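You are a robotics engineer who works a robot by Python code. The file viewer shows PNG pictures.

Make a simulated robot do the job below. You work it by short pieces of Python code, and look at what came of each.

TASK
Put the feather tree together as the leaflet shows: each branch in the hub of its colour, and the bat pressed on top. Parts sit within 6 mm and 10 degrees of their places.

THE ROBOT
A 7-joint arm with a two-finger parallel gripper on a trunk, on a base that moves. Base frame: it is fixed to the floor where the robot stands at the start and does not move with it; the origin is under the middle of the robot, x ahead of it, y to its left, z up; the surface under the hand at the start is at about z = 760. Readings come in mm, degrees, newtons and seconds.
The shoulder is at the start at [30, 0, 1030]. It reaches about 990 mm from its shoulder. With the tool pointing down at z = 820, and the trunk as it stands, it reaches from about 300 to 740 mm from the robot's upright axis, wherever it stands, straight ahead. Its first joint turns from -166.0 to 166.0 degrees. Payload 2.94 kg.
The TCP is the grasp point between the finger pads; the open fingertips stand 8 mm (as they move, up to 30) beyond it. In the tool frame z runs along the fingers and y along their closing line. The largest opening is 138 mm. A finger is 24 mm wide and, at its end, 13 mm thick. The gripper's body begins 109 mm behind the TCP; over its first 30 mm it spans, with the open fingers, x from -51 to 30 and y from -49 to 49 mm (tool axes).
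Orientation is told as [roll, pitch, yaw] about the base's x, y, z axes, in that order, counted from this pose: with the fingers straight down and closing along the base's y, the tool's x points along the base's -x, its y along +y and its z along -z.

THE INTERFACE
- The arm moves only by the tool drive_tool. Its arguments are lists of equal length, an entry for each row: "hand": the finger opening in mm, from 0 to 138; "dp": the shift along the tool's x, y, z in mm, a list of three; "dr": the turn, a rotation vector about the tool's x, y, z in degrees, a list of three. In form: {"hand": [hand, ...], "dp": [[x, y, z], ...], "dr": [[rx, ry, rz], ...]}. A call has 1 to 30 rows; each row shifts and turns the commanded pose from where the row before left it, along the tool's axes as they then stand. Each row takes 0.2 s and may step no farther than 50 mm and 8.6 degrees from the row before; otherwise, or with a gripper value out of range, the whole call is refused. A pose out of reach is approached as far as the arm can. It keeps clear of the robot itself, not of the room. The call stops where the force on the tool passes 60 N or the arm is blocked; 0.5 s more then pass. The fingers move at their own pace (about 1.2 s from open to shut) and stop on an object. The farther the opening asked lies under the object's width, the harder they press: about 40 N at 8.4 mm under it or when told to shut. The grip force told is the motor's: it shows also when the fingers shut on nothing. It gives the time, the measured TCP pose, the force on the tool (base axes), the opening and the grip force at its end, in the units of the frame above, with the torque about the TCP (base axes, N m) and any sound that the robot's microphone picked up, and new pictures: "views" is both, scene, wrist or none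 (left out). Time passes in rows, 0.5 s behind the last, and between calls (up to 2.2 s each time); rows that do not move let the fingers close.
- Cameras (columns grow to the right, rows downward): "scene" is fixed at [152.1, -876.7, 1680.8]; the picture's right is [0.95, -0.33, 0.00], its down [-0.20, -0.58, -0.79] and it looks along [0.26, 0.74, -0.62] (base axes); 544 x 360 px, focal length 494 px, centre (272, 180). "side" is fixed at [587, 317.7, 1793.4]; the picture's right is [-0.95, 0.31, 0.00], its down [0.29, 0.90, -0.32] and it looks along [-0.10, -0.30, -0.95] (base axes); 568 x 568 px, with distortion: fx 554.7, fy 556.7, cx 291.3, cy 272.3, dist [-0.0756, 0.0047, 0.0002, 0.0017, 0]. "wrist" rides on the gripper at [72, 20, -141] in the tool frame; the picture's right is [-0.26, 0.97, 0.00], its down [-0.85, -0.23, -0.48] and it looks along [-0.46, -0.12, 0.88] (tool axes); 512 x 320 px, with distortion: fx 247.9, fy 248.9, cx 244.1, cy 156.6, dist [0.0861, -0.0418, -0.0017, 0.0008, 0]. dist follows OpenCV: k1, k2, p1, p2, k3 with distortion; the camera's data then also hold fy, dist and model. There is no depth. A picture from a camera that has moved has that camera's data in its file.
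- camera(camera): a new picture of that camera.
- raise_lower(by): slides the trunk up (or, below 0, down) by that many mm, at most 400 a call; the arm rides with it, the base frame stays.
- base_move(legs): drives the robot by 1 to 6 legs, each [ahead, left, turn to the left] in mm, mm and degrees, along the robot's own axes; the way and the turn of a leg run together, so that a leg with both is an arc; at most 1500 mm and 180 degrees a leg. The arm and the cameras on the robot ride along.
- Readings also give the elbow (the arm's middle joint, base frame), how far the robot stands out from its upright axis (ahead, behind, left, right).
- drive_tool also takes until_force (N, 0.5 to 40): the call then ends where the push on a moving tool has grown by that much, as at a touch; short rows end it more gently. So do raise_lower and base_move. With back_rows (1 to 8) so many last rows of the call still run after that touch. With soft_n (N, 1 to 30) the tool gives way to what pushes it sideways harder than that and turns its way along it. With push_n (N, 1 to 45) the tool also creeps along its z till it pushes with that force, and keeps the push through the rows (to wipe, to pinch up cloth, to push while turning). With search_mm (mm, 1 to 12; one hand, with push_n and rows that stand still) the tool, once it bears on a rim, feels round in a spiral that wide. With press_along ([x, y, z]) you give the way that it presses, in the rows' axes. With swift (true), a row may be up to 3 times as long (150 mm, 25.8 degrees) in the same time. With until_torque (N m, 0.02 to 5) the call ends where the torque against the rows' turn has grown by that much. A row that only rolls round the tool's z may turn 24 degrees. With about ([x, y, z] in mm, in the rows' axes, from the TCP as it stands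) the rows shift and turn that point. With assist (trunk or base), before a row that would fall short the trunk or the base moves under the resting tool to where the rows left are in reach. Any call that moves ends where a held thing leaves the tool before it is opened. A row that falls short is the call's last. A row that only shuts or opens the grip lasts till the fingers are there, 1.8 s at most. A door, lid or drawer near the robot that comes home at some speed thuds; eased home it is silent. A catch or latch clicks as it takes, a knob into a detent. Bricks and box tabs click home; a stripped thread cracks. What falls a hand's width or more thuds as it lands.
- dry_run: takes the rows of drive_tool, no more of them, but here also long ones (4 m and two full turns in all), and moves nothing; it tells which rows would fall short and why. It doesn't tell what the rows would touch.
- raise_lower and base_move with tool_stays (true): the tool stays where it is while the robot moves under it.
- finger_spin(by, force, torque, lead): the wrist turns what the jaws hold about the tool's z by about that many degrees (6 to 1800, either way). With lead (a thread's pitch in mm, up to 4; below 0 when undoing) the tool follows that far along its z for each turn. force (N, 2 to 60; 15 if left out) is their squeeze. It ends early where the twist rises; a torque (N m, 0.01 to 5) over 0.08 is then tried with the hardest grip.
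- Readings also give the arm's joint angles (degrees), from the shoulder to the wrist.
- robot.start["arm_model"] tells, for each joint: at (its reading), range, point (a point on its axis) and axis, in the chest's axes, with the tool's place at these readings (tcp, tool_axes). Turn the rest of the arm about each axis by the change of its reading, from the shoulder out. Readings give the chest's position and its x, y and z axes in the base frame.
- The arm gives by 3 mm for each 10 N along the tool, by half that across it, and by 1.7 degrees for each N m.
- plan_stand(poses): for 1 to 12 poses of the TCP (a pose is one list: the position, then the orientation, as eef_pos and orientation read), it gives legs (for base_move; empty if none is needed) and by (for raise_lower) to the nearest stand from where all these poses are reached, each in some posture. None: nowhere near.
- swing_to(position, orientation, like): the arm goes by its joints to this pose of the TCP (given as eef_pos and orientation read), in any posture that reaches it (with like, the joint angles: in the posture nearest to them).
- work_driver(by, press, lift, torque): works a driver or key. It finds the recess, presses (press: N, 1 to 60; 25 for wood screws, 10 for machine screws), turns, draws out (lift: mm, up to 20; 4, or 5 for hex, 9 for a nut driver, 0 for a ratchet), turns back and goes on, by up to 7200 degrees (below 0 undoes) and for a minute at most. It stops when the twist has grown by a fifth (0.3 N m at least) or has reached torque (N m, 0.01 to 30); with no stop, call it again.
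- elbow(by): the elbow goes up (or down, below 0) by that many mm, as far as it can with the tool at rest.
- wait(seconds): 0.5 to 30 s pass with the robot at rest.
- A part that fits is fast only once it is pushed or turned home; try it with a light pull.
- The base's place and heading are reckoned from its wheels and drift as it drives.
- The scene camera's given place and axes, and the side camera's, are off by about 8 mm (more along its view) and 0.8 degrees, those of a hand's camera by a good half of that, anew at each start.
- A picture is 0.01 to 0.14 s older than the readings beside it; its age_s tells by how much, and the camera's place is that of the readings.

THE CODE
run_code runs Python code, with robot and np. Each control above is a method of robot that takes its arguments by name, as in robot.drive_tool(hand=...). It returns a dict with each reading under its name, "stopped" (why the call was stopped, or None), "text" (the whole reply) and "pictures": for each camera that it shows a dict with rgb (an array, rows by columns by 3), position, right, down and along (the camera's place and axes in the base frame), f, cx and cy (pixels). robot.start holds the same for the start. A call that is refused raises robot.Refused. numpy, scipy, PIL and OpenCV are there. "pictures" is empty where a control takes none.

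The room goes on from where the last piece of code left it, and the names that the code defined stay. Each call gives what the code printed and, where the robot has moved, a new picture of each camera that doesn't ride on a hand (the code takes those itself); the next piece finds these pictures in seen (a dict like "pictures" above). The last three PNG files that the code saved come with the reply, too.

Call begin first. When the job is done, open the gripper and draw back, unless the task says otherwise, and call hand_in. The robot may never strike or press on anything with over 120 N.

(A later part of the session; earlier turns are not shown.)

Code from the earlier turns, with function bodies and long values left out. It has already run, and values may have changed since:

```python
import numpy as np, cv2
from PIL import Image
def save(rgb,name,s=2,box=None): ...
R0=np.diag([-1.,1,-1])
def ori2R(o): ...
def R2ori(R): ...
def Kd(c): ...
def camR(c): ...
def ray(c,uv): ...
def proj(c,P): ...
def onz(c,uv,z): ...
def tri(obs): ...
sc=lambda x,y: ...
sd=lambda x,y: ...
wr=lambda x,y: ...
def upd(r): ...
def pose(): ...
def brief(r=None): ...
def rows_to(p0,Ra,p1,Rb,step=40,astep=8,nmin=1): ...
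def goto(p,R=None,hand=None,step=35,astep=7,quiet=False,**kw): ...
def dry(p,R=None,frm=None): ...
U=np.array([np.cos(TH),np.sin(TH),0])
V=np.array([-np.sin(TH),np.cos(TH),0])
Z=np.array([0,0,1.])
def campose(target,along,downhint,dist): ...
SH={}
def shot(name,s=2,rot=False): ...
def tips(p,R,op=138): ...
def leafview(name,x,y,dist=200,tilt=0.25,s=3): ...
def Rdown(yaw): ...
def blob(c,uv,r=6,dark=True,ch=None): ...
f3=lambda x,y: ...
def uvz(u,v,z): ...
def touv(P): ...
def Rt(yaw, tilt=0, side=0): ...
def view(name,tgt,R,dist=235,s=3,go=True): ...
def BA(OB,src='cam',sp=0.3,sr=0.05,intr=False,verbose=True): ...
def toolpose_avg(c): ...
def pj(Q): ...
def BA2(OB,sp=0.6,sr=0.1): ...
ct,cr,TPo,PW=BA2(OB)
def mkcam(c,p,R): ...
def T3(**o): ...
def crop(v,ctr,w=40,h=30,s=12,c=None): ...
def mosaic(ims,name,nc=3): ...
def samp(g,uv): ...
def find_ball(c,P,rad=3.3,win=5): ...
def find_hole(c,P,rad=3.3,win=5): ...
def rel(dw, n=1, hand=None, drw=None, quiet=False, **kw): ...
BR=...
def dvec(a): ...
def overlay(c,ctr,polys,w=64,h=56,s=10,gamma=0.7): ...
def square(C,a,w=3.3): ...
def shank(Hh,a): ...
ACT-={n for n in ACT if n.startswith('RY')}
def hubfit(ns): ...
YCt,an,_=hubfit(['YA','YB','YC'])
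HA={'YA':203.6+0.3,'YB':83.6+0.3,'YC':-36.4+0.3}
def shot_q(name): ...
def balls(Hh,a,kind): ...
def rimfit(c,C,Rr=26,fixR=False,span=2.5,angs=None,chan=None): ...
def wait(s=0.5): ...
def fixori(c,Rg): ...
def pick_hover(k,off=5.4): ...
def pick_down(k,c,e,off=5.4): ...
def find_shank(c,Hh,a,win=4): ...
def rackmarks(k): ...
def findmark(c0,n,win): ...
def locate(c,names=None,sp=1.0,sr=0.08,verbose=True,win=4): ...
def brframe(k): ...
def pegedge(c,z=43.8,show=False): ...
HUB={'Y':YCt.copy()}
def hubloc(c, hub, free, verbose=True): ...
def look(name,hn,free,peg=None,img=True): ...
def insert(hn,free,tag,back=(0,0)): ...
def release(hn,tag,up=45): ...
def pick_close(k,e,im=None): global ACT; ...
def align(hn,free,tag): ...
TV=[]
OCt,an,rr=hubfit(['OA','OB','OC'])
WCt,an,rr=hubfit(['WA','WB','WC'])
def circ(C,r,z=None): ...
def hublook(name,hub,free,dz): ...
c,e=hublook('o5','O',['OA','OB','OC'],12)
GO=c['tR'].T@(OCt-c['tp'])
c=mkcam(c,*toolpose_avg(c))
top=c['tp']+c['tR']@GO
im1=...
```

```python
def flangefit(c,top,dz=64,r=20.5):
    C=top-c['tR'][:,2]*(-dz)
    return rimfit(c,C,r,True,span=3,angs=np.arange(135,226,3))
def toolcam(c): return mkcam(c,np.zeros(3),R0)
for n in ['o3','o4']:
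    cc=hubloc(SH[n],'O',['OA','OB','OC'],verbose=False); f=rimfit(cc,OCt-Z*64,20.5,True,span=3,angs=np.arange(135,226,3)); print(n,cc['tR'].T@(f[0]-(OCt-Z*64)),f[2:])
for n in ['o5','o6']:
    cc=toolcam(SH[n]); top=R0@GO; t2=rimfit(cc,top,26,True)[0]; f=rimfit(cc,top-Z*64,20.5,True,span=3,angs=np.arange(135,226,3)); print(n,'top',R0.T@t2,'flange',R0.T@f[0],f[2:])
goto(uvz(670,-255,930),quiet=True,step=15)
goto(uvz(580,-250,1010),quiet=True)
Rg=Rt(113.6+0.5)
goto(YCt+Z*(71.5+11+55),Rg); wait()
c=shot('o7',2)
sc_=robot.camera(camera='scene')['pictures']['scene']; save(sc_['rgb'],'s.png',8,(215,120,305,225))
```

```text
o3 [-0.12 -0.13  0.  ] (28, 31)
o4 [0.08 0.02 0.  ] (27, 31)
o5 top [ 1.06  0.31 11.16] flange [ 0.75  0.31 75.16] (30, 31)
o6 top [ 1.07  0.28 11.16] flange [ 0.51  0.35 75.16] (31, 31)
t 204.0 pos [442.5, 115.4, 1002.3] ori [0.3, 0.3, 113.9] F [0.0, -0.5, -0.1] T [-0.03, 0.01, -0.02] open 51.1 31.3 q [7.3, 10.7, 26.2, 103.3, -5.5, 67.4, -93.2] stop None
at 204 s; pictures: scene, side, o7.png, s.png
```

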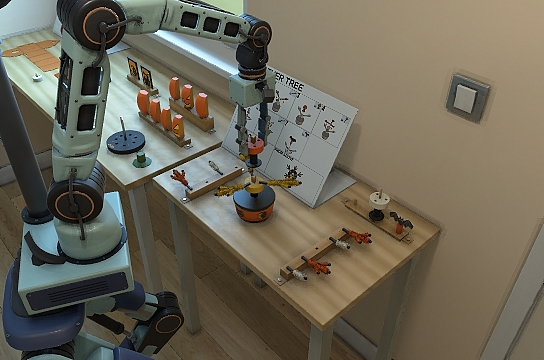

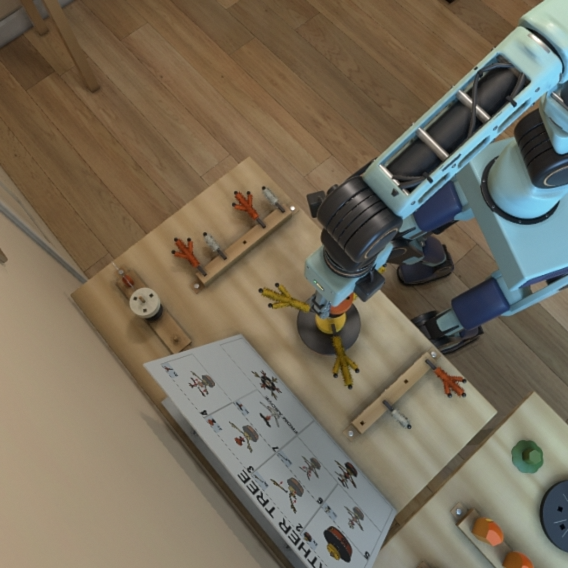

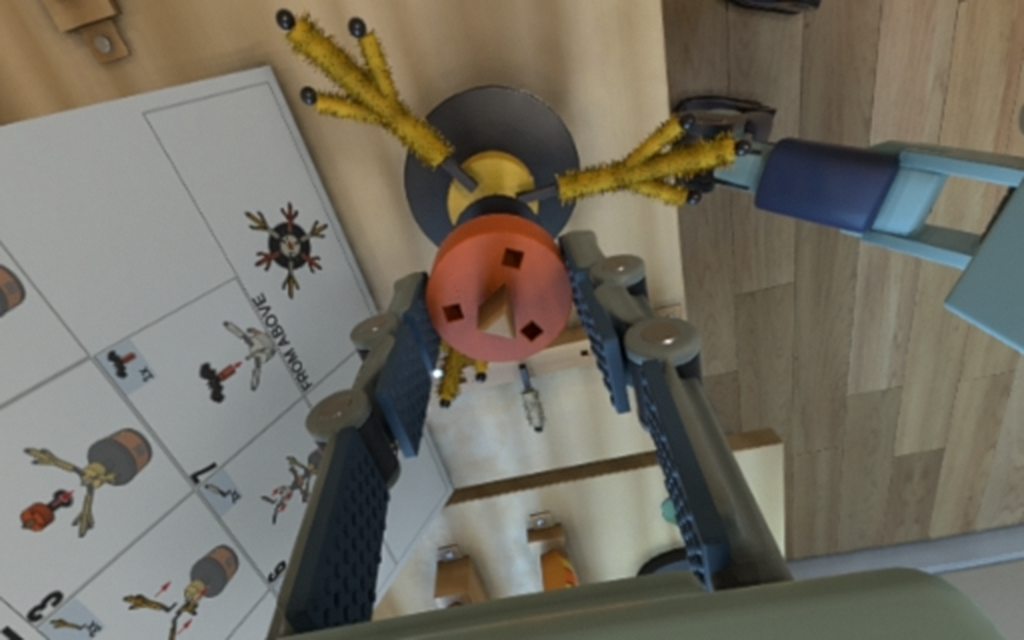

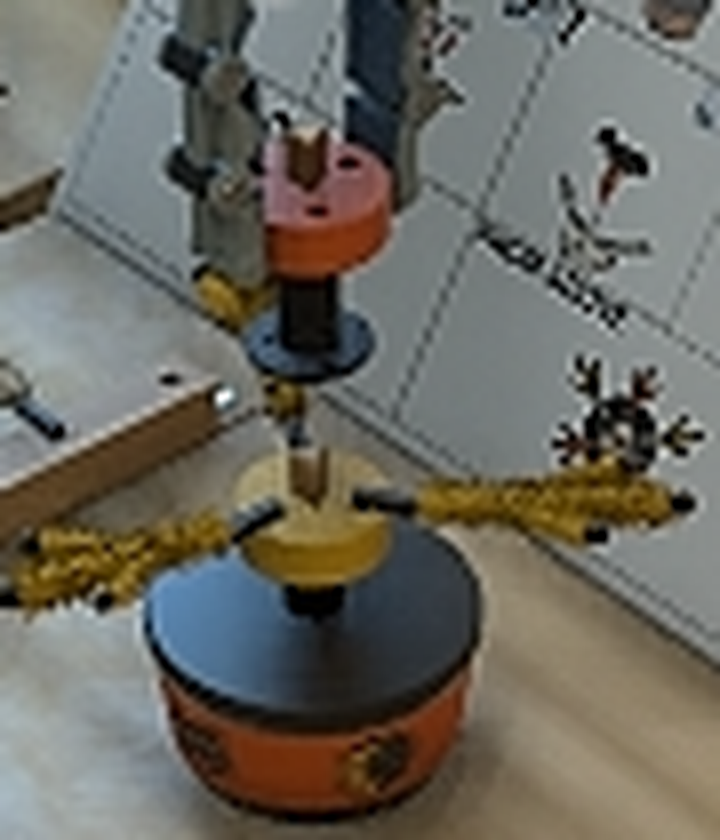

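```python
POTC=np.array([YCt[0],YCt[1],816.])
ARC=np.arange(75,286,2)
def potraw(c0):
    cen=rimfit(c0,POTC,58,True,span=4,angs=ARC)[0]
    cen,_,kk,m=rimfit(c0,cen,58,True,span=1.5,angs=ARC); return cen-POTC,kk,m
PB={}
for c in TV:
    d,kk,m=potraw(c); print(R2ori(c['tR'])[2],c['tR'].T@d,kk,m, rimfit(c,POTC,58,False,span=2,angs=ARC)[1])
PB=TV[0]['tR'].T@potraw(TV[0])[0]
def potloc(c,verbose=True):
    p,R=toolpose_avg(c); c0=mkcam(c,p,R); d,kk,m=potraw(c0); d=d-R@PB; d[2]=0
    if verbose: print('pot rim shift',d[:2],kk,m)
    return mkcam(c,p-d,R)
SOCK=np.array([0.55,0.33,82.6])
def socklook(name,base,sock):
    c=potloc(shot_q(name)); e=base-(c['tp']+c['tR']@sock); print(name,'base - socket',e,'tool',c['tR'].T@e,R2ori(c['tR']))
    Image.fromarray(overlay(c,base-Z*10,[(circ(POTC,58),(0,255,0)),(circ(base,26),(0,255,255)),(circ(base,26,base[2]-19),(0,255,255))],w=130,h=130,s=6)).save('m.png')
    return c,e
Rg=Rt(114.4)
c,e=socklook('o8',YCt,SOCK)
rel([e[0],e[1],e[2]+34],4,drw=fixori(c,Rg),quiet=True,until_force=3); wait()
c,e=socklook('o9',YCt,SOCK)
rel([e[0]*.7,e[1]*.7,e[2]+27],2,quiet=True,until_force=3); wait()
c,e=socklook('o10',YCt,SOCK)
rel([e[0]*.7,e[1]*.7,e[2]+22],2,quiet=True,until_force=3); wait()
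c,e=socklook('o11',YCt,SOCK)
```

```text
113.41911705854629 [-0.   -0.09  0.  ] 79 98 58.03321767161622
49.87683963168568 [ 0.18 -0.07 -0.  ] 72 83 57.98888202318335
-19.873764130429844 [-0.04 -0.18  0.  ] 60 77 57.88974200761095
pot rim shift [-0.94 -0.89] 67 93
o8 base - socket [  1.07   2.96 -55.7 ] tool [-2.53 -2.52 55.68] [  0.35   0.27 113.94]
pot rim shift [-0.8  -0.07] 76 95
o9 base - socket [ -0.72  -1.7  -34.01] tool [ 1.29  1.38 34.01] [ -0.04  -0.07 114.43]
pot rim shift [-0.42  0.06] 77 97
o10 base - socket [ -0.5   -1.41 -26.97] tool [ 1.12  1.03 26.97] [  0.02  -0.09 114.42]
pot rim shift [-0.28  0.39] 73 96
o11 base - socket [  0.1    0.47 -21.95] tool [-0.38 -0.29 21.95] [  0.01  -0.03 114.43]
at 209 s; pictures: scene, side, m.png
```

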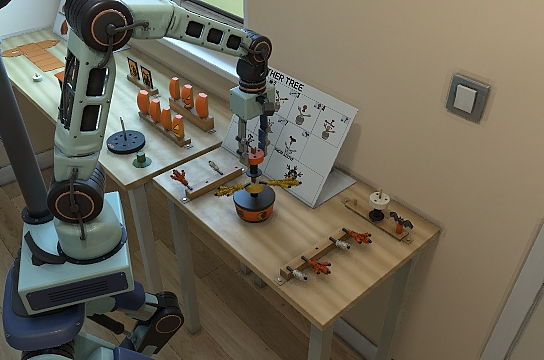

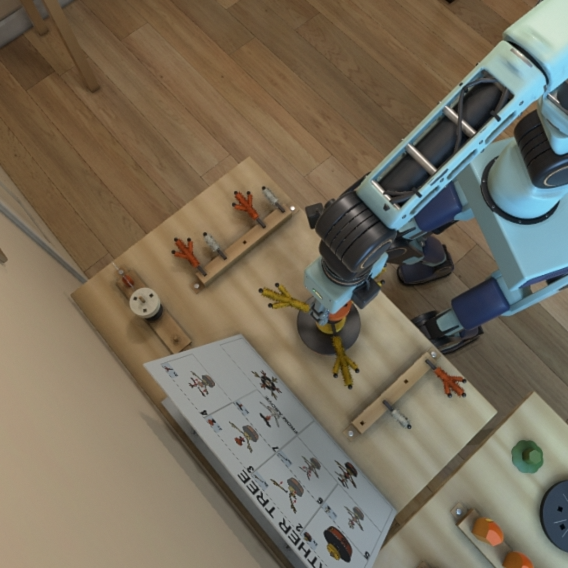

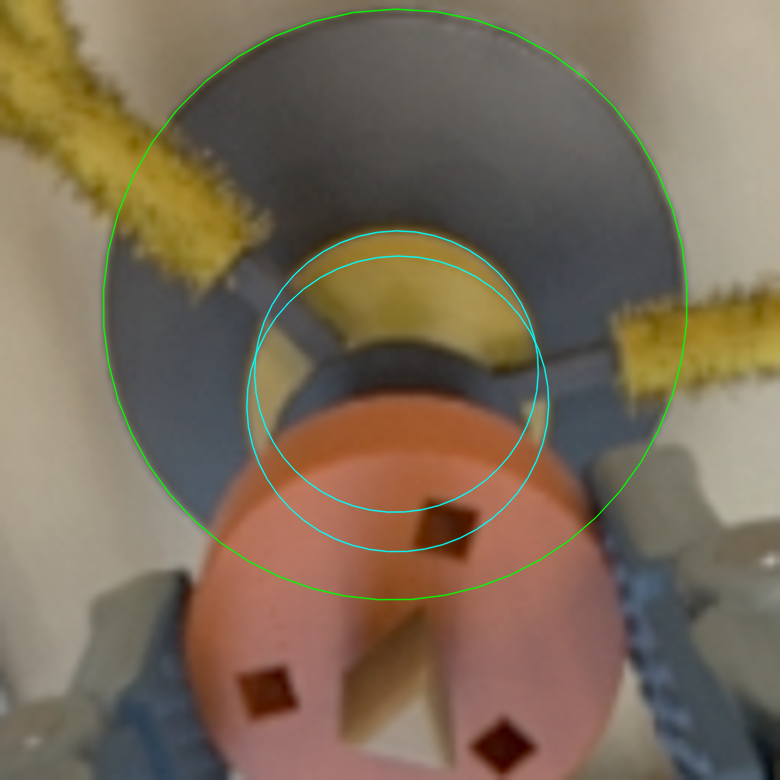

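```python
rel([e[0]*.5,e[1]*.5,-0.5],1,quiet=True)
r=rel([0,0,-26],26,until_force=3)
c,e=socklook('o12',YCt,SOCK)
```

```text
t 214.8 pos [445.0, 117.2, 946.1] ori [0.0, 0.0, 114.4] F [0.2, 0.7, 0.4] T [-0.01, -0.01, 0.03] open 51.1 31.4 q [6.5, 14.4, 25.8, 108.6, -7.2, 58.6, -92.1] stop stopped in row 25: the force on the tool changed by as much as was asked; the commanded pose now lies on the row's line, as far along as the tool got 
pot rim shift [ 0.03 -1.14] 83 94
o12 base - socket [-0.08  0.13  0.61] tool [-0.15  0.02 -0.61] [  0.01   0.02 114.39]
at 215 s; pictures: scene, side, m.png
```

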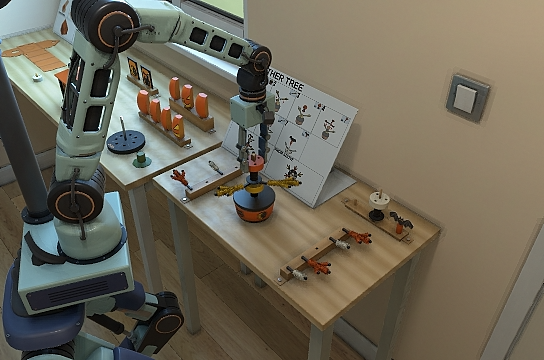

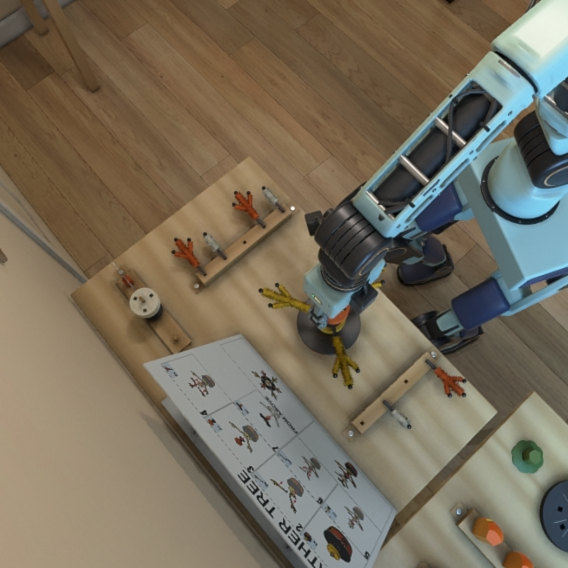

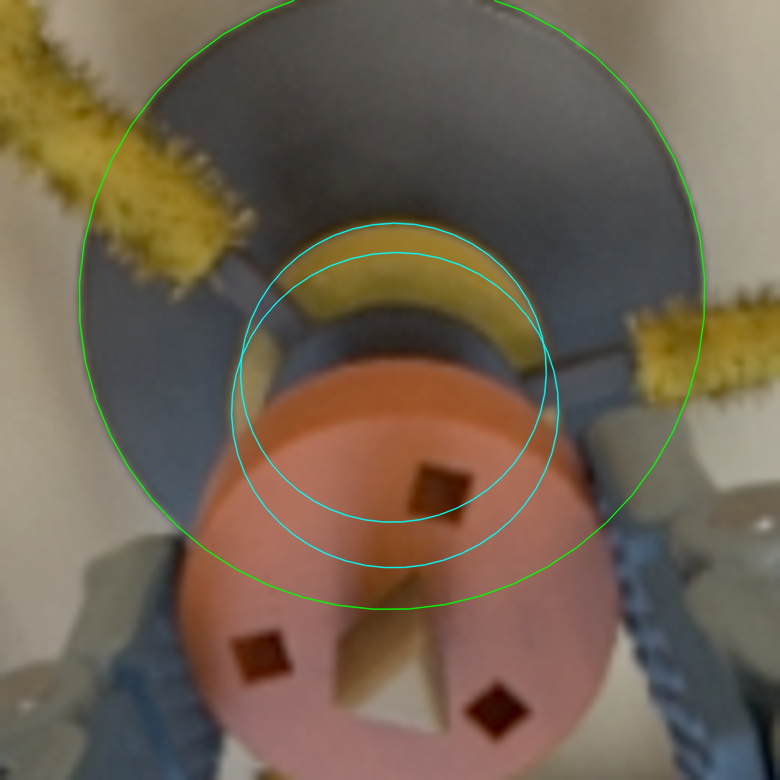

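```python
r=rel([0,0,-8],16,until_force=12); wait(); brief()
c,e=socklook('o13',YCt,SOCK)
cc=toolcam(SH['o13']); top=R0@GO; print(R0.T@rimfit(cc,top,26,False)[0],rimfit(cc,top,26,False)[1])
```

```text
t 217.8 pos [445.0, 117.2, 946.1] ori [-0.1, 0.0, 114.4] F [0.0, -0.6, 0.9] T [0.01, -0.07, 0.01] open 51.1 30.9 q [6.5, 14.3, 25.8, 108.7, -7.2, 58.5, -92.1] stop stopped in row 13: the force on the tool changed by as much as was asked; the commanded pose now lies on the row's line, as far along as the tool got 
t 218.3 pos [444.9, 117.2, 946.1] ori [-0.1, 0.1, 114.4] F [0.1, -1.3, 0.2] T [-0.02, -0.02, -0.01] open 51.1 30.9 q [6.5, 14.3, 25.8, 108.7, -7.2, 58.5, -92.0] stop None 
pot rim shift [ 0.11 -1.23] 83 95
o13 base - socket [-0.03  0.11  0.62] tool [-0.11 -0.02 -0.62] [ -0.06   0.08 114.39]
[ 0.75  0.05 11.16] 25.910048353743253
at 218 s; pictures: scene, side, m.png
```

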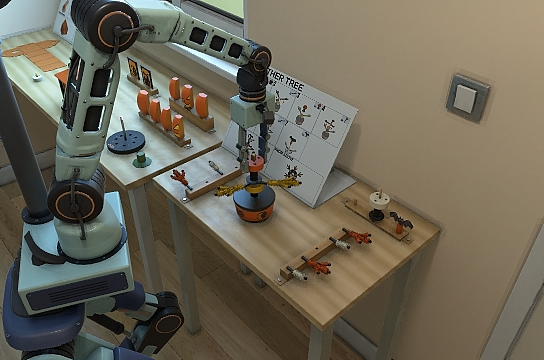

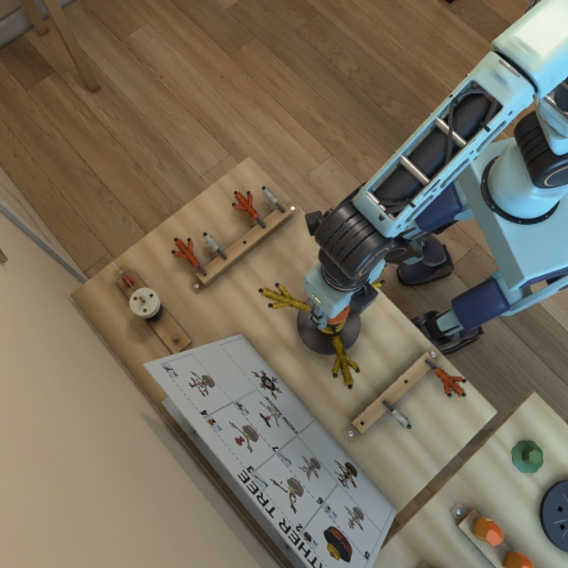

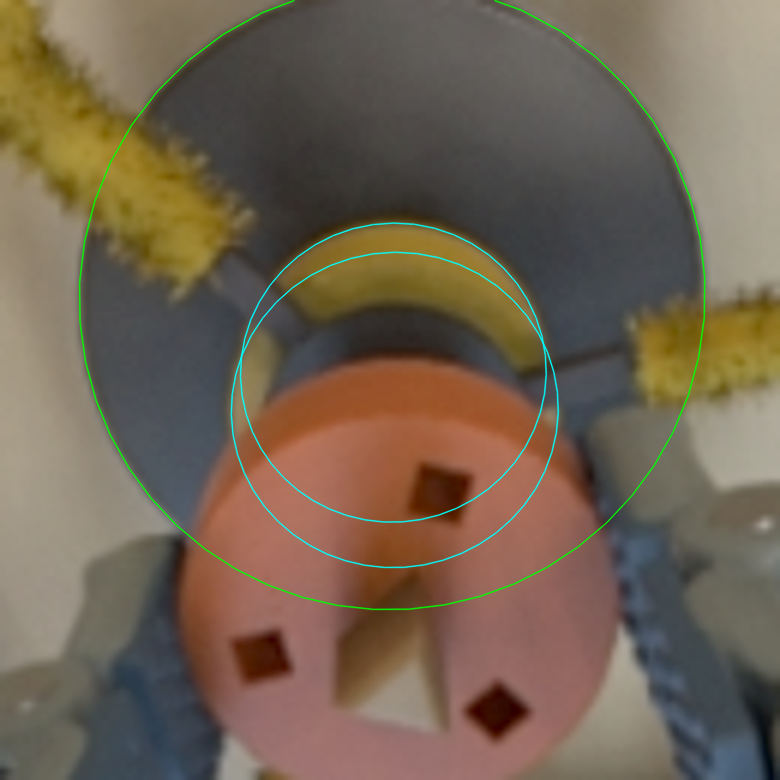

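```python
rel([0,0,0],3,hand=72,quiet=True)
rel([0,0,62],3,quiet=True)
OC2=np.array([YCt[0],YCt[1],934.7]); obsH={n:[] for n in['OA','OB','OC']}; TV=[]
for i,yaw in enumerate([114,40,-40]):
    goto(np.array([YCt[0],YCt[1],1010]),Rt(yaw),quiet=True); wait()
    c=potloc(shot_q('u%d'%i)); TV.append(c)
    f=rimfit(c,OC2,26,False); print('rim',f[0]-OC2,f[1:])
    for n in obsH:
        o=find_hole(c,OC2+17*dvec(HA[n]+0.5),win=2); obsH[n].append((c,o[0])); print('   ',n,(onz(c,o[0],OC2[2])-OC2-17*dvec(HA[n]+0.5))[:2],round(o[1],2))
Ps=[tri(obsH[n]) for n in obsH]; print(Ps)
Cc=np.mean([p for p,_ in Ps],0); print(Cc,Cc-OC2,[np.degrees(np.arctan2(*(p-Cc)[[1,0]])) for p,_ in Ps])
save(c['rgb'],'w.png',2)
```

```text
pot rim shift [-0.72 -0.87] 70 93
rim [ 0.29 -0.15  0.  ] (np.float64(25.949071008683685), 44, 51)
    OA [ 0.14 -0.15] 0.6
    OB [0.16 0.06] 0.6
    OC [0.3  0.11] 0.6
pot rim shift [0.4  1.41] 63 84
rim [-0.74 -0.46  0.  ] (np.float64(25.974088756018368), 46, 51)
    OA [-0.84 -0.32] 0.6
    OB [-0.45 -0.19] 0.6
    OC [-0.44 -0.1 ] 0.6
pot rim shift [ 0.66 -0.41] 62 84
rim [-0.33  0.48  0.  ] (np.float64(25.929924706789436), 42, 51)
    OA [-0.43  0.52] 0.6
    OB [-0.19  0.62] 0.6
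    OC [-0.21  1.36] 0.6
[(array([459.61, 124.23, 933.19]), [[0.2, -0.2], [0.1, 0.3], [0.0, -0.1]]), (array([430.3 , 127.33, 933.54]), [[0.1, -0.2], [0.2, 0.2], [-0.0, 0.0]]), (array([442.61, 100.62, 932.64]), [[-0.0, -0.3], [0.4, 0.1], [-0.1, 0.1]])]
[444.17 117.39 933.13] [ 0.05  0.32 -1.57] [np.float64(23.889269118781804), np.float64(144.4012275882852), np.float64(-95.32654605751631)]
at 228 s; pictures: scene, side, w.png
```

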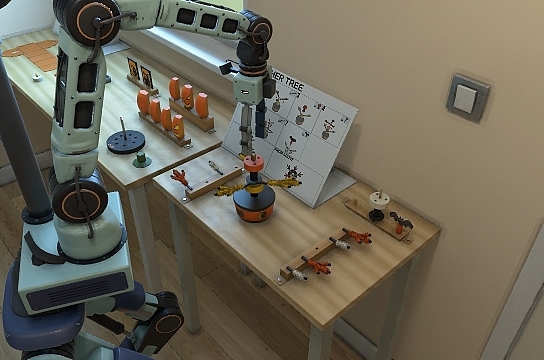

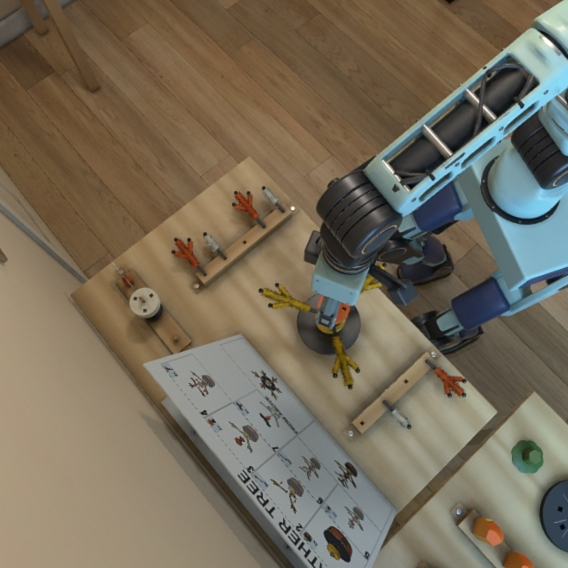

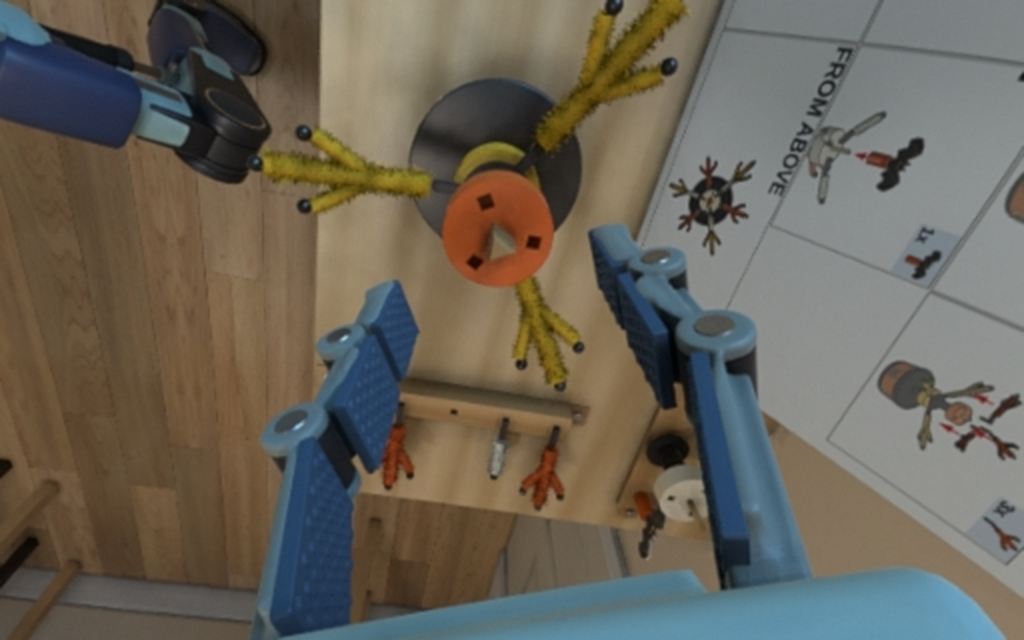

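```python
HUB['O']=np.array([444.15,117.3,934.0])
for n,a_ in dict(OA=24.3,OB=144.3,OC=-95.7).items(): HA[n]=a_; PW[n]=HUB['O']+17*dvec(a_)
ACT-={'OA','OB','OC','YA','YB','YC'}
goto(uvz(465,20,1030),Rt(40),quiet=True,hand=14)
goto(uvz(471,105,1010),Rt(113.6),quiet=True)
k='LW'
c,e=pick_hover(k,6.5)
c,e,im=pick_down(k,c,e,6.5)
Image.fromarray(im).save('m.png')
```

```text
located with 7 marks; shift [ 0.8   0.73 -0.81 -0.   -0.03  0.02] res {'Q_LY2': 0.1, 'SLO': 0.1, 'LW_m': 0.3, 'LO_f': 0.1, 'Q_LY1': 0.4, 'SLW': 0.4, 'LO_m': 0.4}
hover err [  0.71  -0.22 -16.1 ] [  0.09  -0.2  113.83]
err [-0.22  0.58 -8.75]
touch: True
located with 5 marks; shift [-0.02  1.03  0.1   0.01  0.02  0.  ] res {'Q_LY2': 0.2, 'SLO': 0.1, 'LW_m': 1.2, 'LO_f': 0.5, 'Q_LY1': 0.4}
down err [ 0.37 -0.47  0.21] [  0.13  -0.17 113.79]
at 240 s; pictures: scene, side, m.png
```

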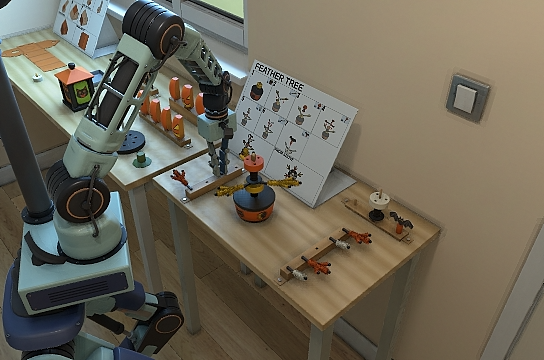

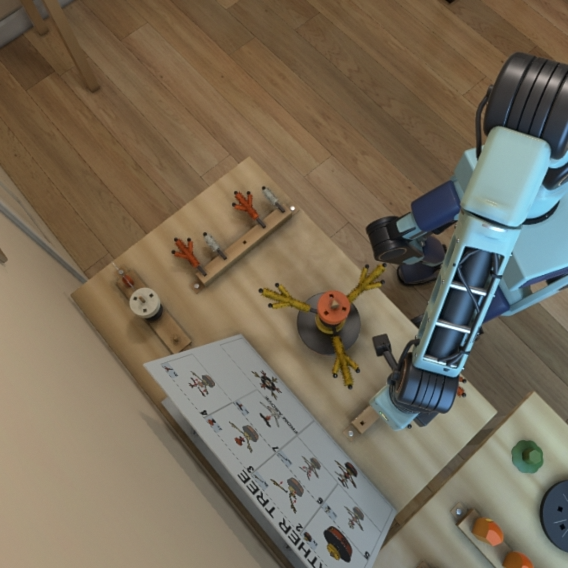

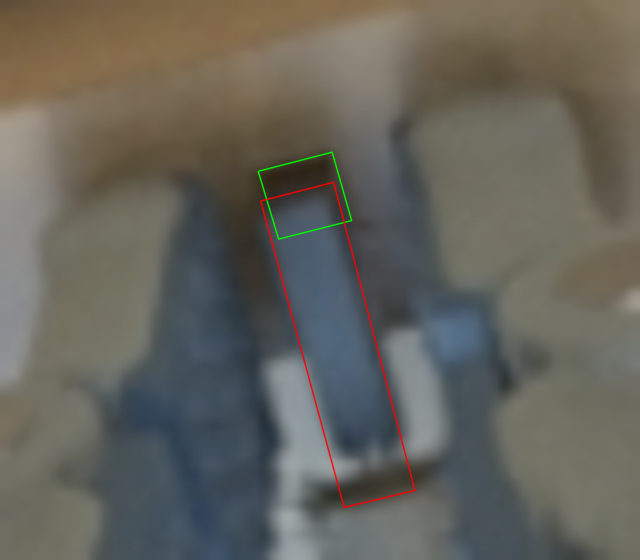

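```python
ht,pe=pick_close(k,e)
```

```text
t 242.4 pos [389.0, 284.6, 814.6] ori [0.1, 0.1, 113.8] F [-1.1, 2.5, 0.2] T [0.07, 0.02, 0.03] open 7.1 30.6 q [-15.2, 32.2, 29.1, 109.9, -22.0, 43.7, -57.0] stop None 
t 244.7 pos [390.0, 283.8, 855.0] ori [0.1, 0.2, 113.8] F [0.8, 0.2, 0.1] T [-0.01, -0.02, -0.01] open 3.6 28.1 q [-13.2, 27.9, 31.3, 108.7, -19.0, 48.8, -59.5] stop None 
hole seen at [471.18  99.19 784.  ] 0.6 shank was [470.9   98.66 784.  ]
hole in tool at grip [ 6.99 -0.23 29.93] edge (np.float64(9.26), np.float64(-0.8), 63)
at 245 s; pictures: scene, side, m.png
```

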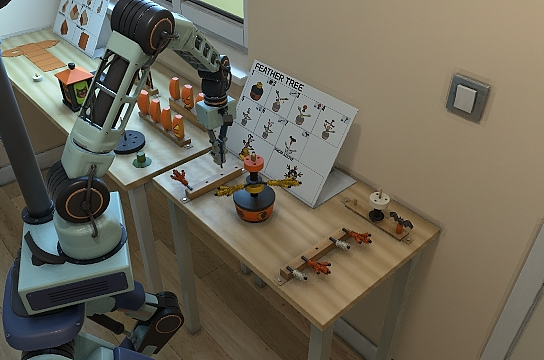

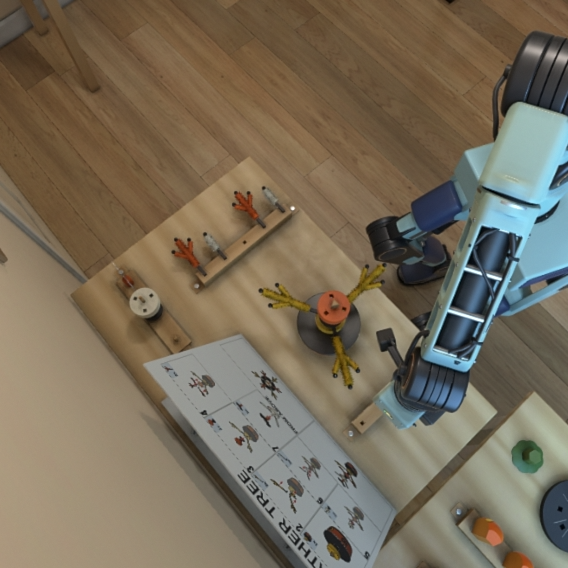

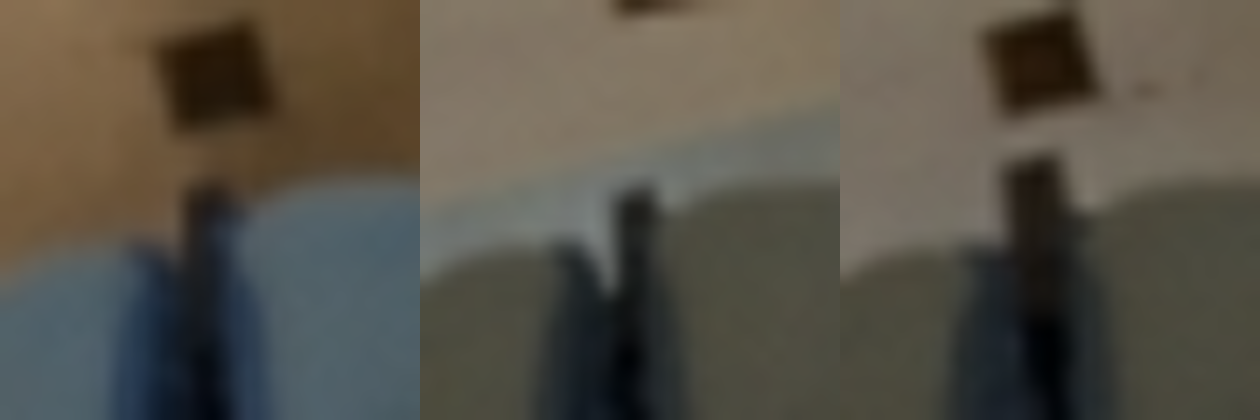

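```python
wait(1); brief(); c=shot_q('x2'); print(pegedge(c))
ims=[]
for n in ['LW_d','LW_g','LW_u','x2']:
    im=SH[n]['rgb'][110:260,215:305]; ims.append(cv2.resize(np.clip(255*(im/255.)**0.7,0,255).astype(np.uint8),None,fx=4,fy=4,interpolation=cv2.INTER_CUBIC))
mosaic(ims,'m.png',4)
```

```text
t 246.2 pos [389.2, 283.7, 855.3] ori [0.1, 0.2, 113.8] F [-0.3, 1.0, -0.1] T [0.02, 0.0, -0.04] open 3.6 27.9 q [-13.2, 28.0, 31.3, 108.6, -19.1, 48.9, -59.5] stop None 
(np.float64(9.27), np.float64(-0.8), 61)
at 246 s; pictures: scene, side, m.png
```

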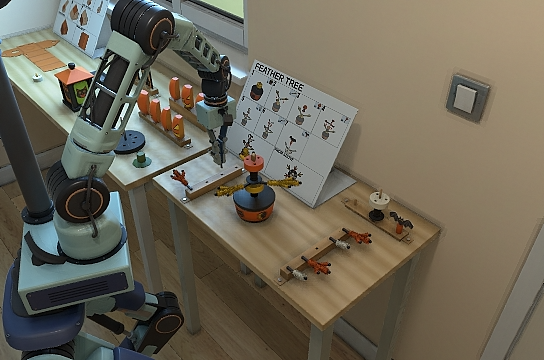

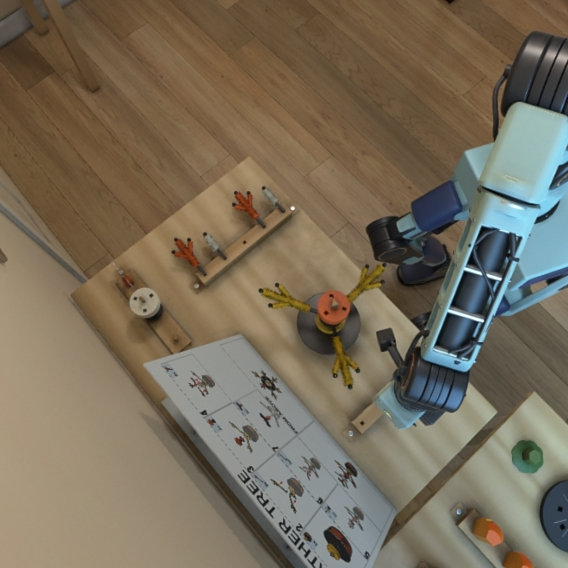

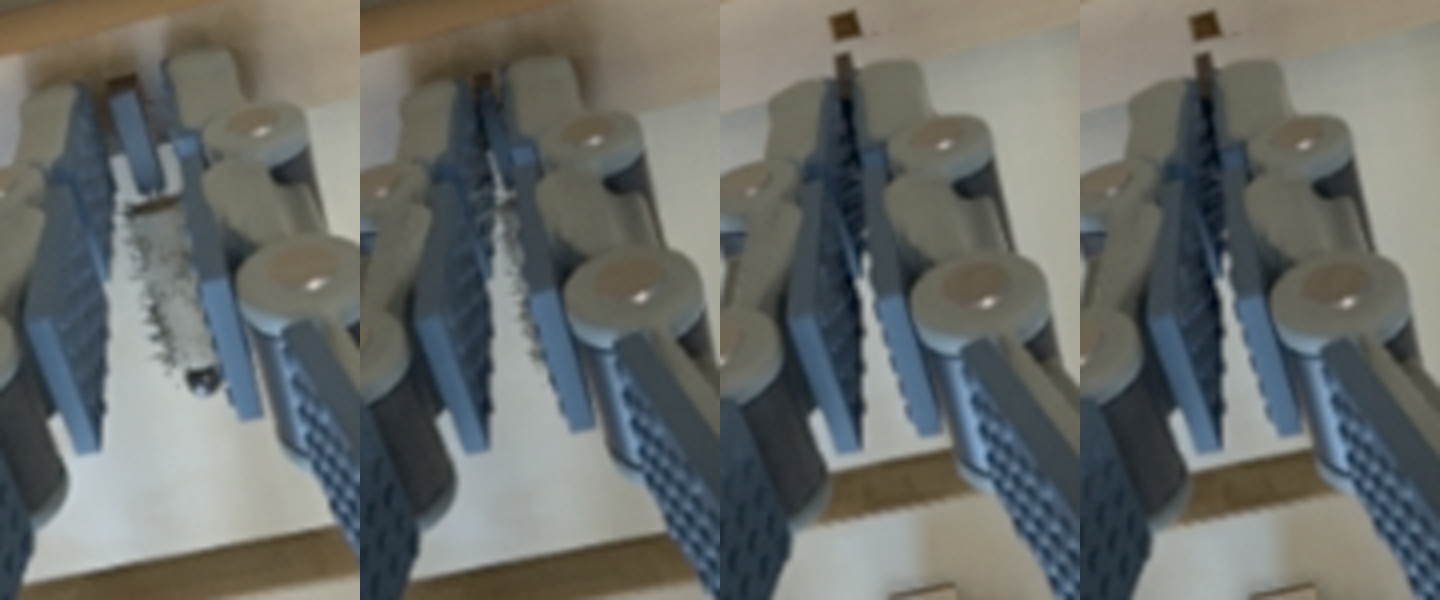

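```python
PEG=np.array([6.8,-0.6,43.9])
p,R=pose(); goto([p[0],p[1],1030],quiet=True)
goto(uvz(470,-100,1040),Rt(23.6),quiet=True)
Hq=PW['Q_RY']; a=-66.4; Rg=Rt(a)
goto(Hq-Rg@PEG+Z*200,Rg,quiet=True)
goto(Hq-Rg@PEG+U*12+Z*12,Rg,quiet=True); wait()
r=rel([0,0,-18],18,until_force=1.5)
c=locate(shot_q('x3'),names=rackmarks('R')); print(touv(c['tp']),'peg z',c['tp'][2]-784,pegedge(c,c['tp'][2]-784))
save(c['rgb'],'w.png',2)
```

```text
t 258.9 pos [556.9, -94.1, 830.4] ori [-0.2, 0.3, -66.3] F [0.2, -0.2, 0.3] T [-0.04, 0.0, 0.0] open 3.6 27.8 q [8.6, 36.9, -2.3, 92.3, 1.8, 51.1, 54.8] stop stopped in row 12: the force on the tool changed by as much as was asked; the commanded pose now lies on the row's line, as far along as the tool got 
located with 11 marks; shift [-1.46  0.31 -0.63  0.01  0.02  0.01] res {'RW1_m': 1.1, 'Q_RY': 0.8, 'SRO2': 0.6, 'RW2_m': 0.4, 'RO1_n': 0.6, 'RO2_f': 0.7, 'SRW1': 0.2, 'SRO1': 0.4, 'RO2_m': 0.7, 'SRW2': 0.5, 'RO2_n': 0.1}
[ 471.78 -309.86  829.67] peg z 45.670482016399205 (np.float64(8.64), np.float64(-1.0), 25)
at 259 s; pictures: scene, side, w.png
```

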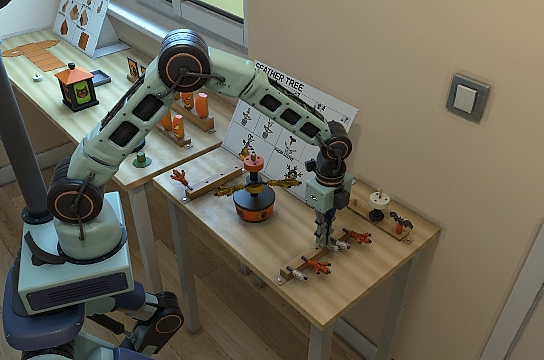

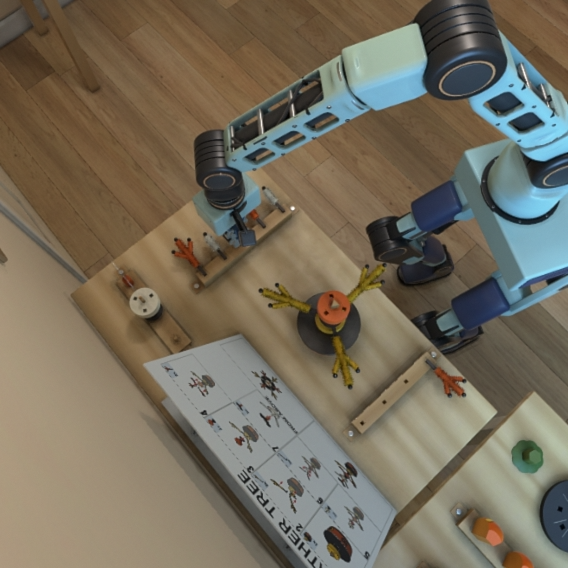

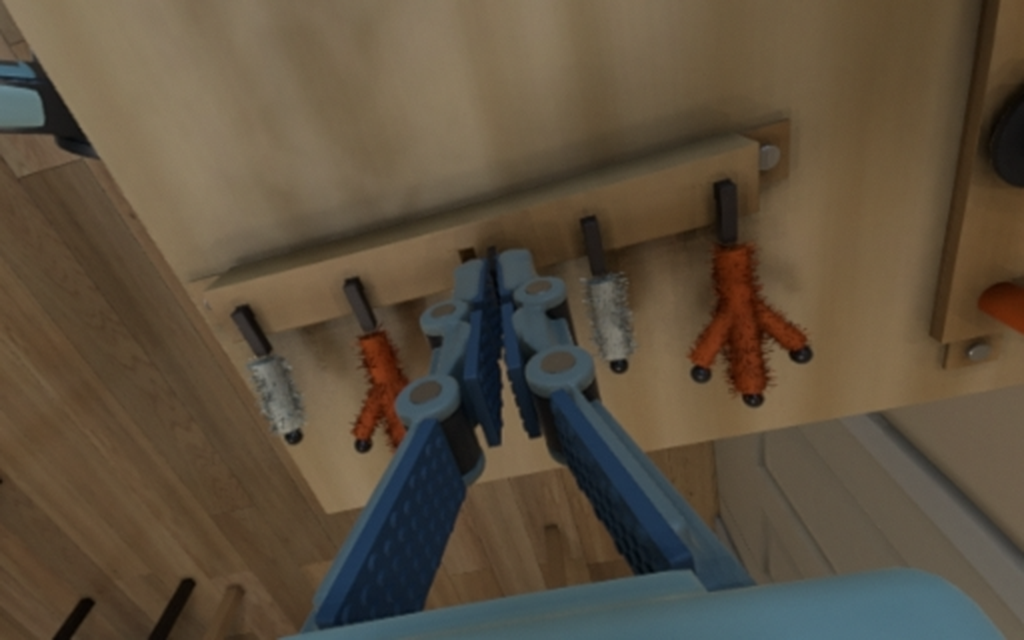

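```python
PEG=np.array([6.25,-0.7,45.6])
def racklook(name,Hq,a,marks):
    c=locate(shot_q(name),names=marks,verbose=False); pb=c['tp']+c['tR']@PEG; e=Hq-pb
    print(name,'hole - peg',e,'tool',c['tR'].T@e,R2ori(c['tR']))
    Image.fromarray(overlay(c,Hq,[(square(Hq,a,2.9),(0,255,0)),(square(pb,a,2.5),(255,0,0))],w=50,h=44,s=12)).save('m.png'); return c,e
mk=[n for n in rackmarks('R') if n!='Q_RY']
pb=c['tp']+c['tR']@PEG; e=Hq-pb
rel([0,0,14],2,quiet=True); rel([e[0],e[1],0],2,quiet=True,drw=fixori(c,Rg)); wait()
c,e=racklook('x4',Hq,a,mk); o=find_hole(c,Hq); print(touv(onz(c,o[0],784)),touv(Hq))
rel([e[0],e[1],e[2]+7],2,quiet=True); wait(); c,e=racklook('x5',Hq,a,mk)
rel([e[0]*.7,e[1]*.7,e[2]+2.5],2,quiet=True); wait(); c,e=racklook('x6',Hq,a,mk)
```

```text
x4 hole - peg [  0.4    0.15 -14.49] tool [-0.06  0.48 14.49] [ -0.19   0.15 -66.33]
[ 460.27 -304.85  784.  ] [ 461.  -302.3  784. ]
x5 hole - peg [ 0.1  -0.85 -7.41] tool [-0.85 -0.22  7.41] [ -0.21   0.24 -66.35]
x6 hole - peg [-0.32  0.04 -1.67] tool [ 0.16 -0.27  1.67] [ -0.22   0.23 -66.31]
at 263 s; pictures: scene, side, m.png
```

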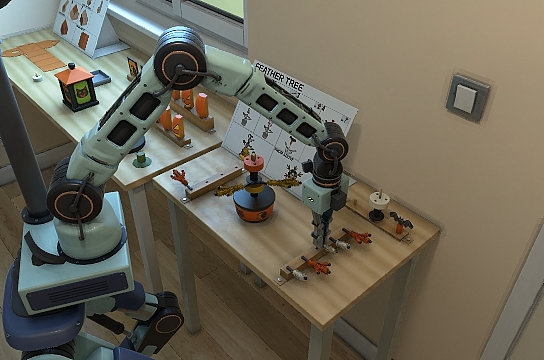

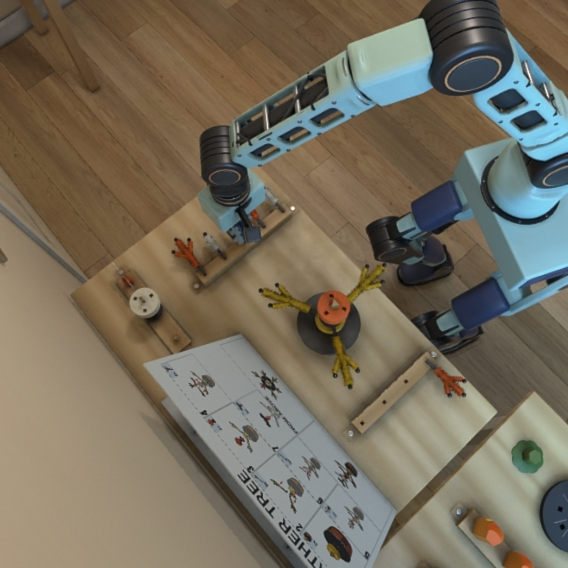

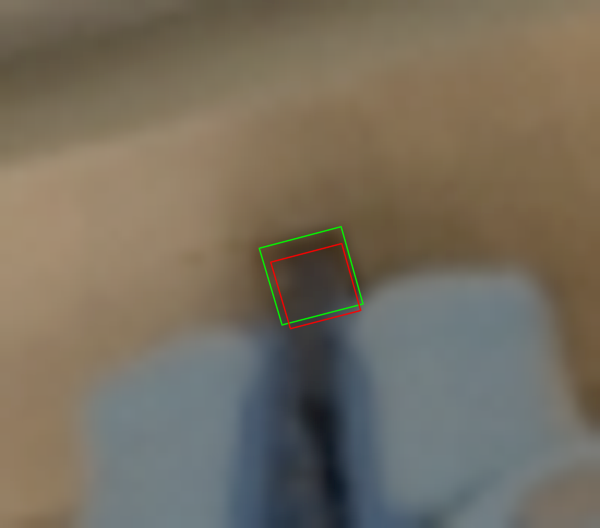

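```python
rel([e[0]*.5,e[1]*.5,-0.5],1,quiet=True)
r=rel([0,0,-20],20,until_force=3)
c,e=racklook('x7',Hq,a,mk)
if e[2]>12:
    rel([0,0,0],2,hand=8.5,quiet=True); rel([0,0,3],2,hand=12,quiet=True); rel([0,0,40],3,hand=20,quiet=True); wait()
    c=locate(shot_q('x8'),names=mk); save(c['rgb'],'w.png',2)
    o=find_shank(c,Hq,a); print(touv(onz(c,o[0],784)),o[1])
```

```text
t 267.8 pos [546.2, -99.1, 815.8] ori [-0.2, 0.1, -66.3] F [-0.4, -0.5, -0.3] T [-0.01, 0.0, 0.01] open 3.6 28.7 q [8.8, 37.1, -2.5, 94.8, 2.0, 48.4, 54.2] stop stopped in row 18: the force on the tool changed by as much as was asked; the commanded pose now lies on the row's line, as far along as the tool got 
x7 hole - peg [-0.45 -0.11 14.5 ] tool [  0.13  -0.5  -14.49] [ -0.18   0.17 -66.28]
located with 9 marks; shift [-0.22  0.06 -0.42  0.01  0.02 -0.01] res {'RW1_m': 0.9, 'SRO2': 0.5, 'RW2_m': 0.0, 'RO2_f': 0.6, 'SRW1': 0.0, 'SRO1': 0.2, 'RO2_m': 0.6, 'SRW2': 0.4, 'RO2_n': 0.3}
[ 460.87 -301.99  784.  ] 0.49577468586785217
at 271 s; pictures: scene, side, m.png, w.png
```

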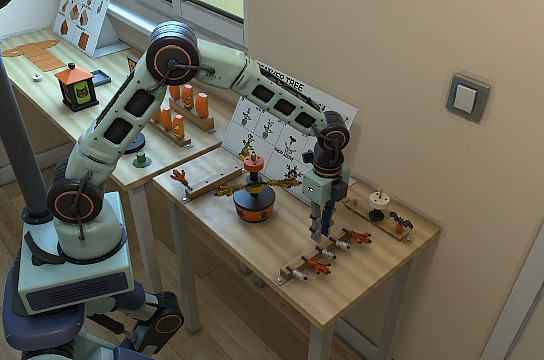

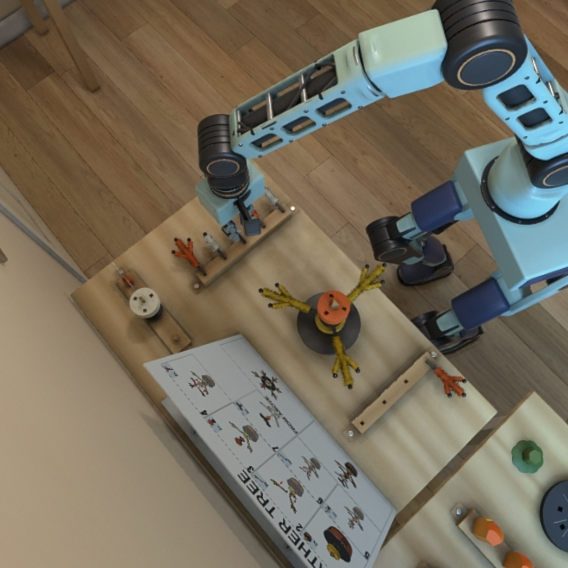

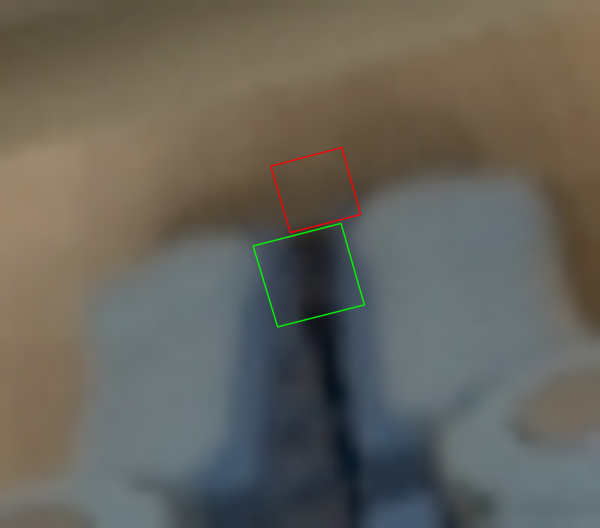

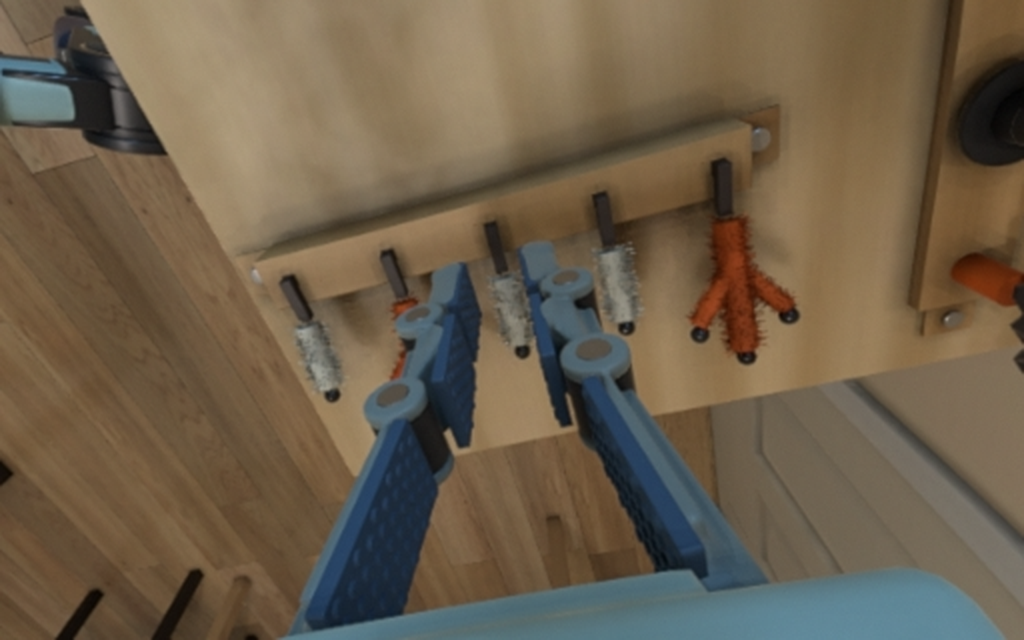

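```python
BR['RW3']=(460.9,-302.1,-66.4); PW['SRW3']=uvz(460.9,-302.1,784); ACT.add('SRW3'); ACT.discard('Q_RY')
k='RO2'; OFF=5.5
c,e=pick_hover(k,OFF)
c,e,im=pick_down(k,c,e,OFF)
Image.fromarray(im).save('m.png')
```

```text
located with 11 marks; shift [-0.14  0.27 -1.11  0.01 -0.04 -0.06] res {'RW1_m': 0.4, 'SRO2': 0.6, 'RO1_n': 1.1, 'SRW1': 0.3, 'SRO1': 0.3, 'RO2_m': 0.9, 'SRW2': 0.2, 'RO1_m': 0.7, 'SRW3': 0.2, 'RO2_n': 0.9, 'RO1_f': 0.1}
hover err [  0.58   0.54 -16.08] [  0.27  -0.28 -66.45]
err [ 0.56  0.8  -7.44]
touch: False
located with 11 marks; shift [-0.66 -0.55 -0.41 -0.03 -0.02 -0.08] res {'RW1_m': 0.5, 'SRO2': 0.9, 'RO1_n': 1.0, 'SRW1': 0.6, 'SRO1': 0.6, 'RO2_m': 0.5, 'SRW2': 0.3, 'RO1_m': 0.6, 'SRW3': 0.2, 'RO2_n': 0.7, 'RO1_f': 0.4}
down err [-0.11 -0.43  0.18] [  0.2   -0.17 -66.43]
at 277 s; pictures: scene, side, m.png
```

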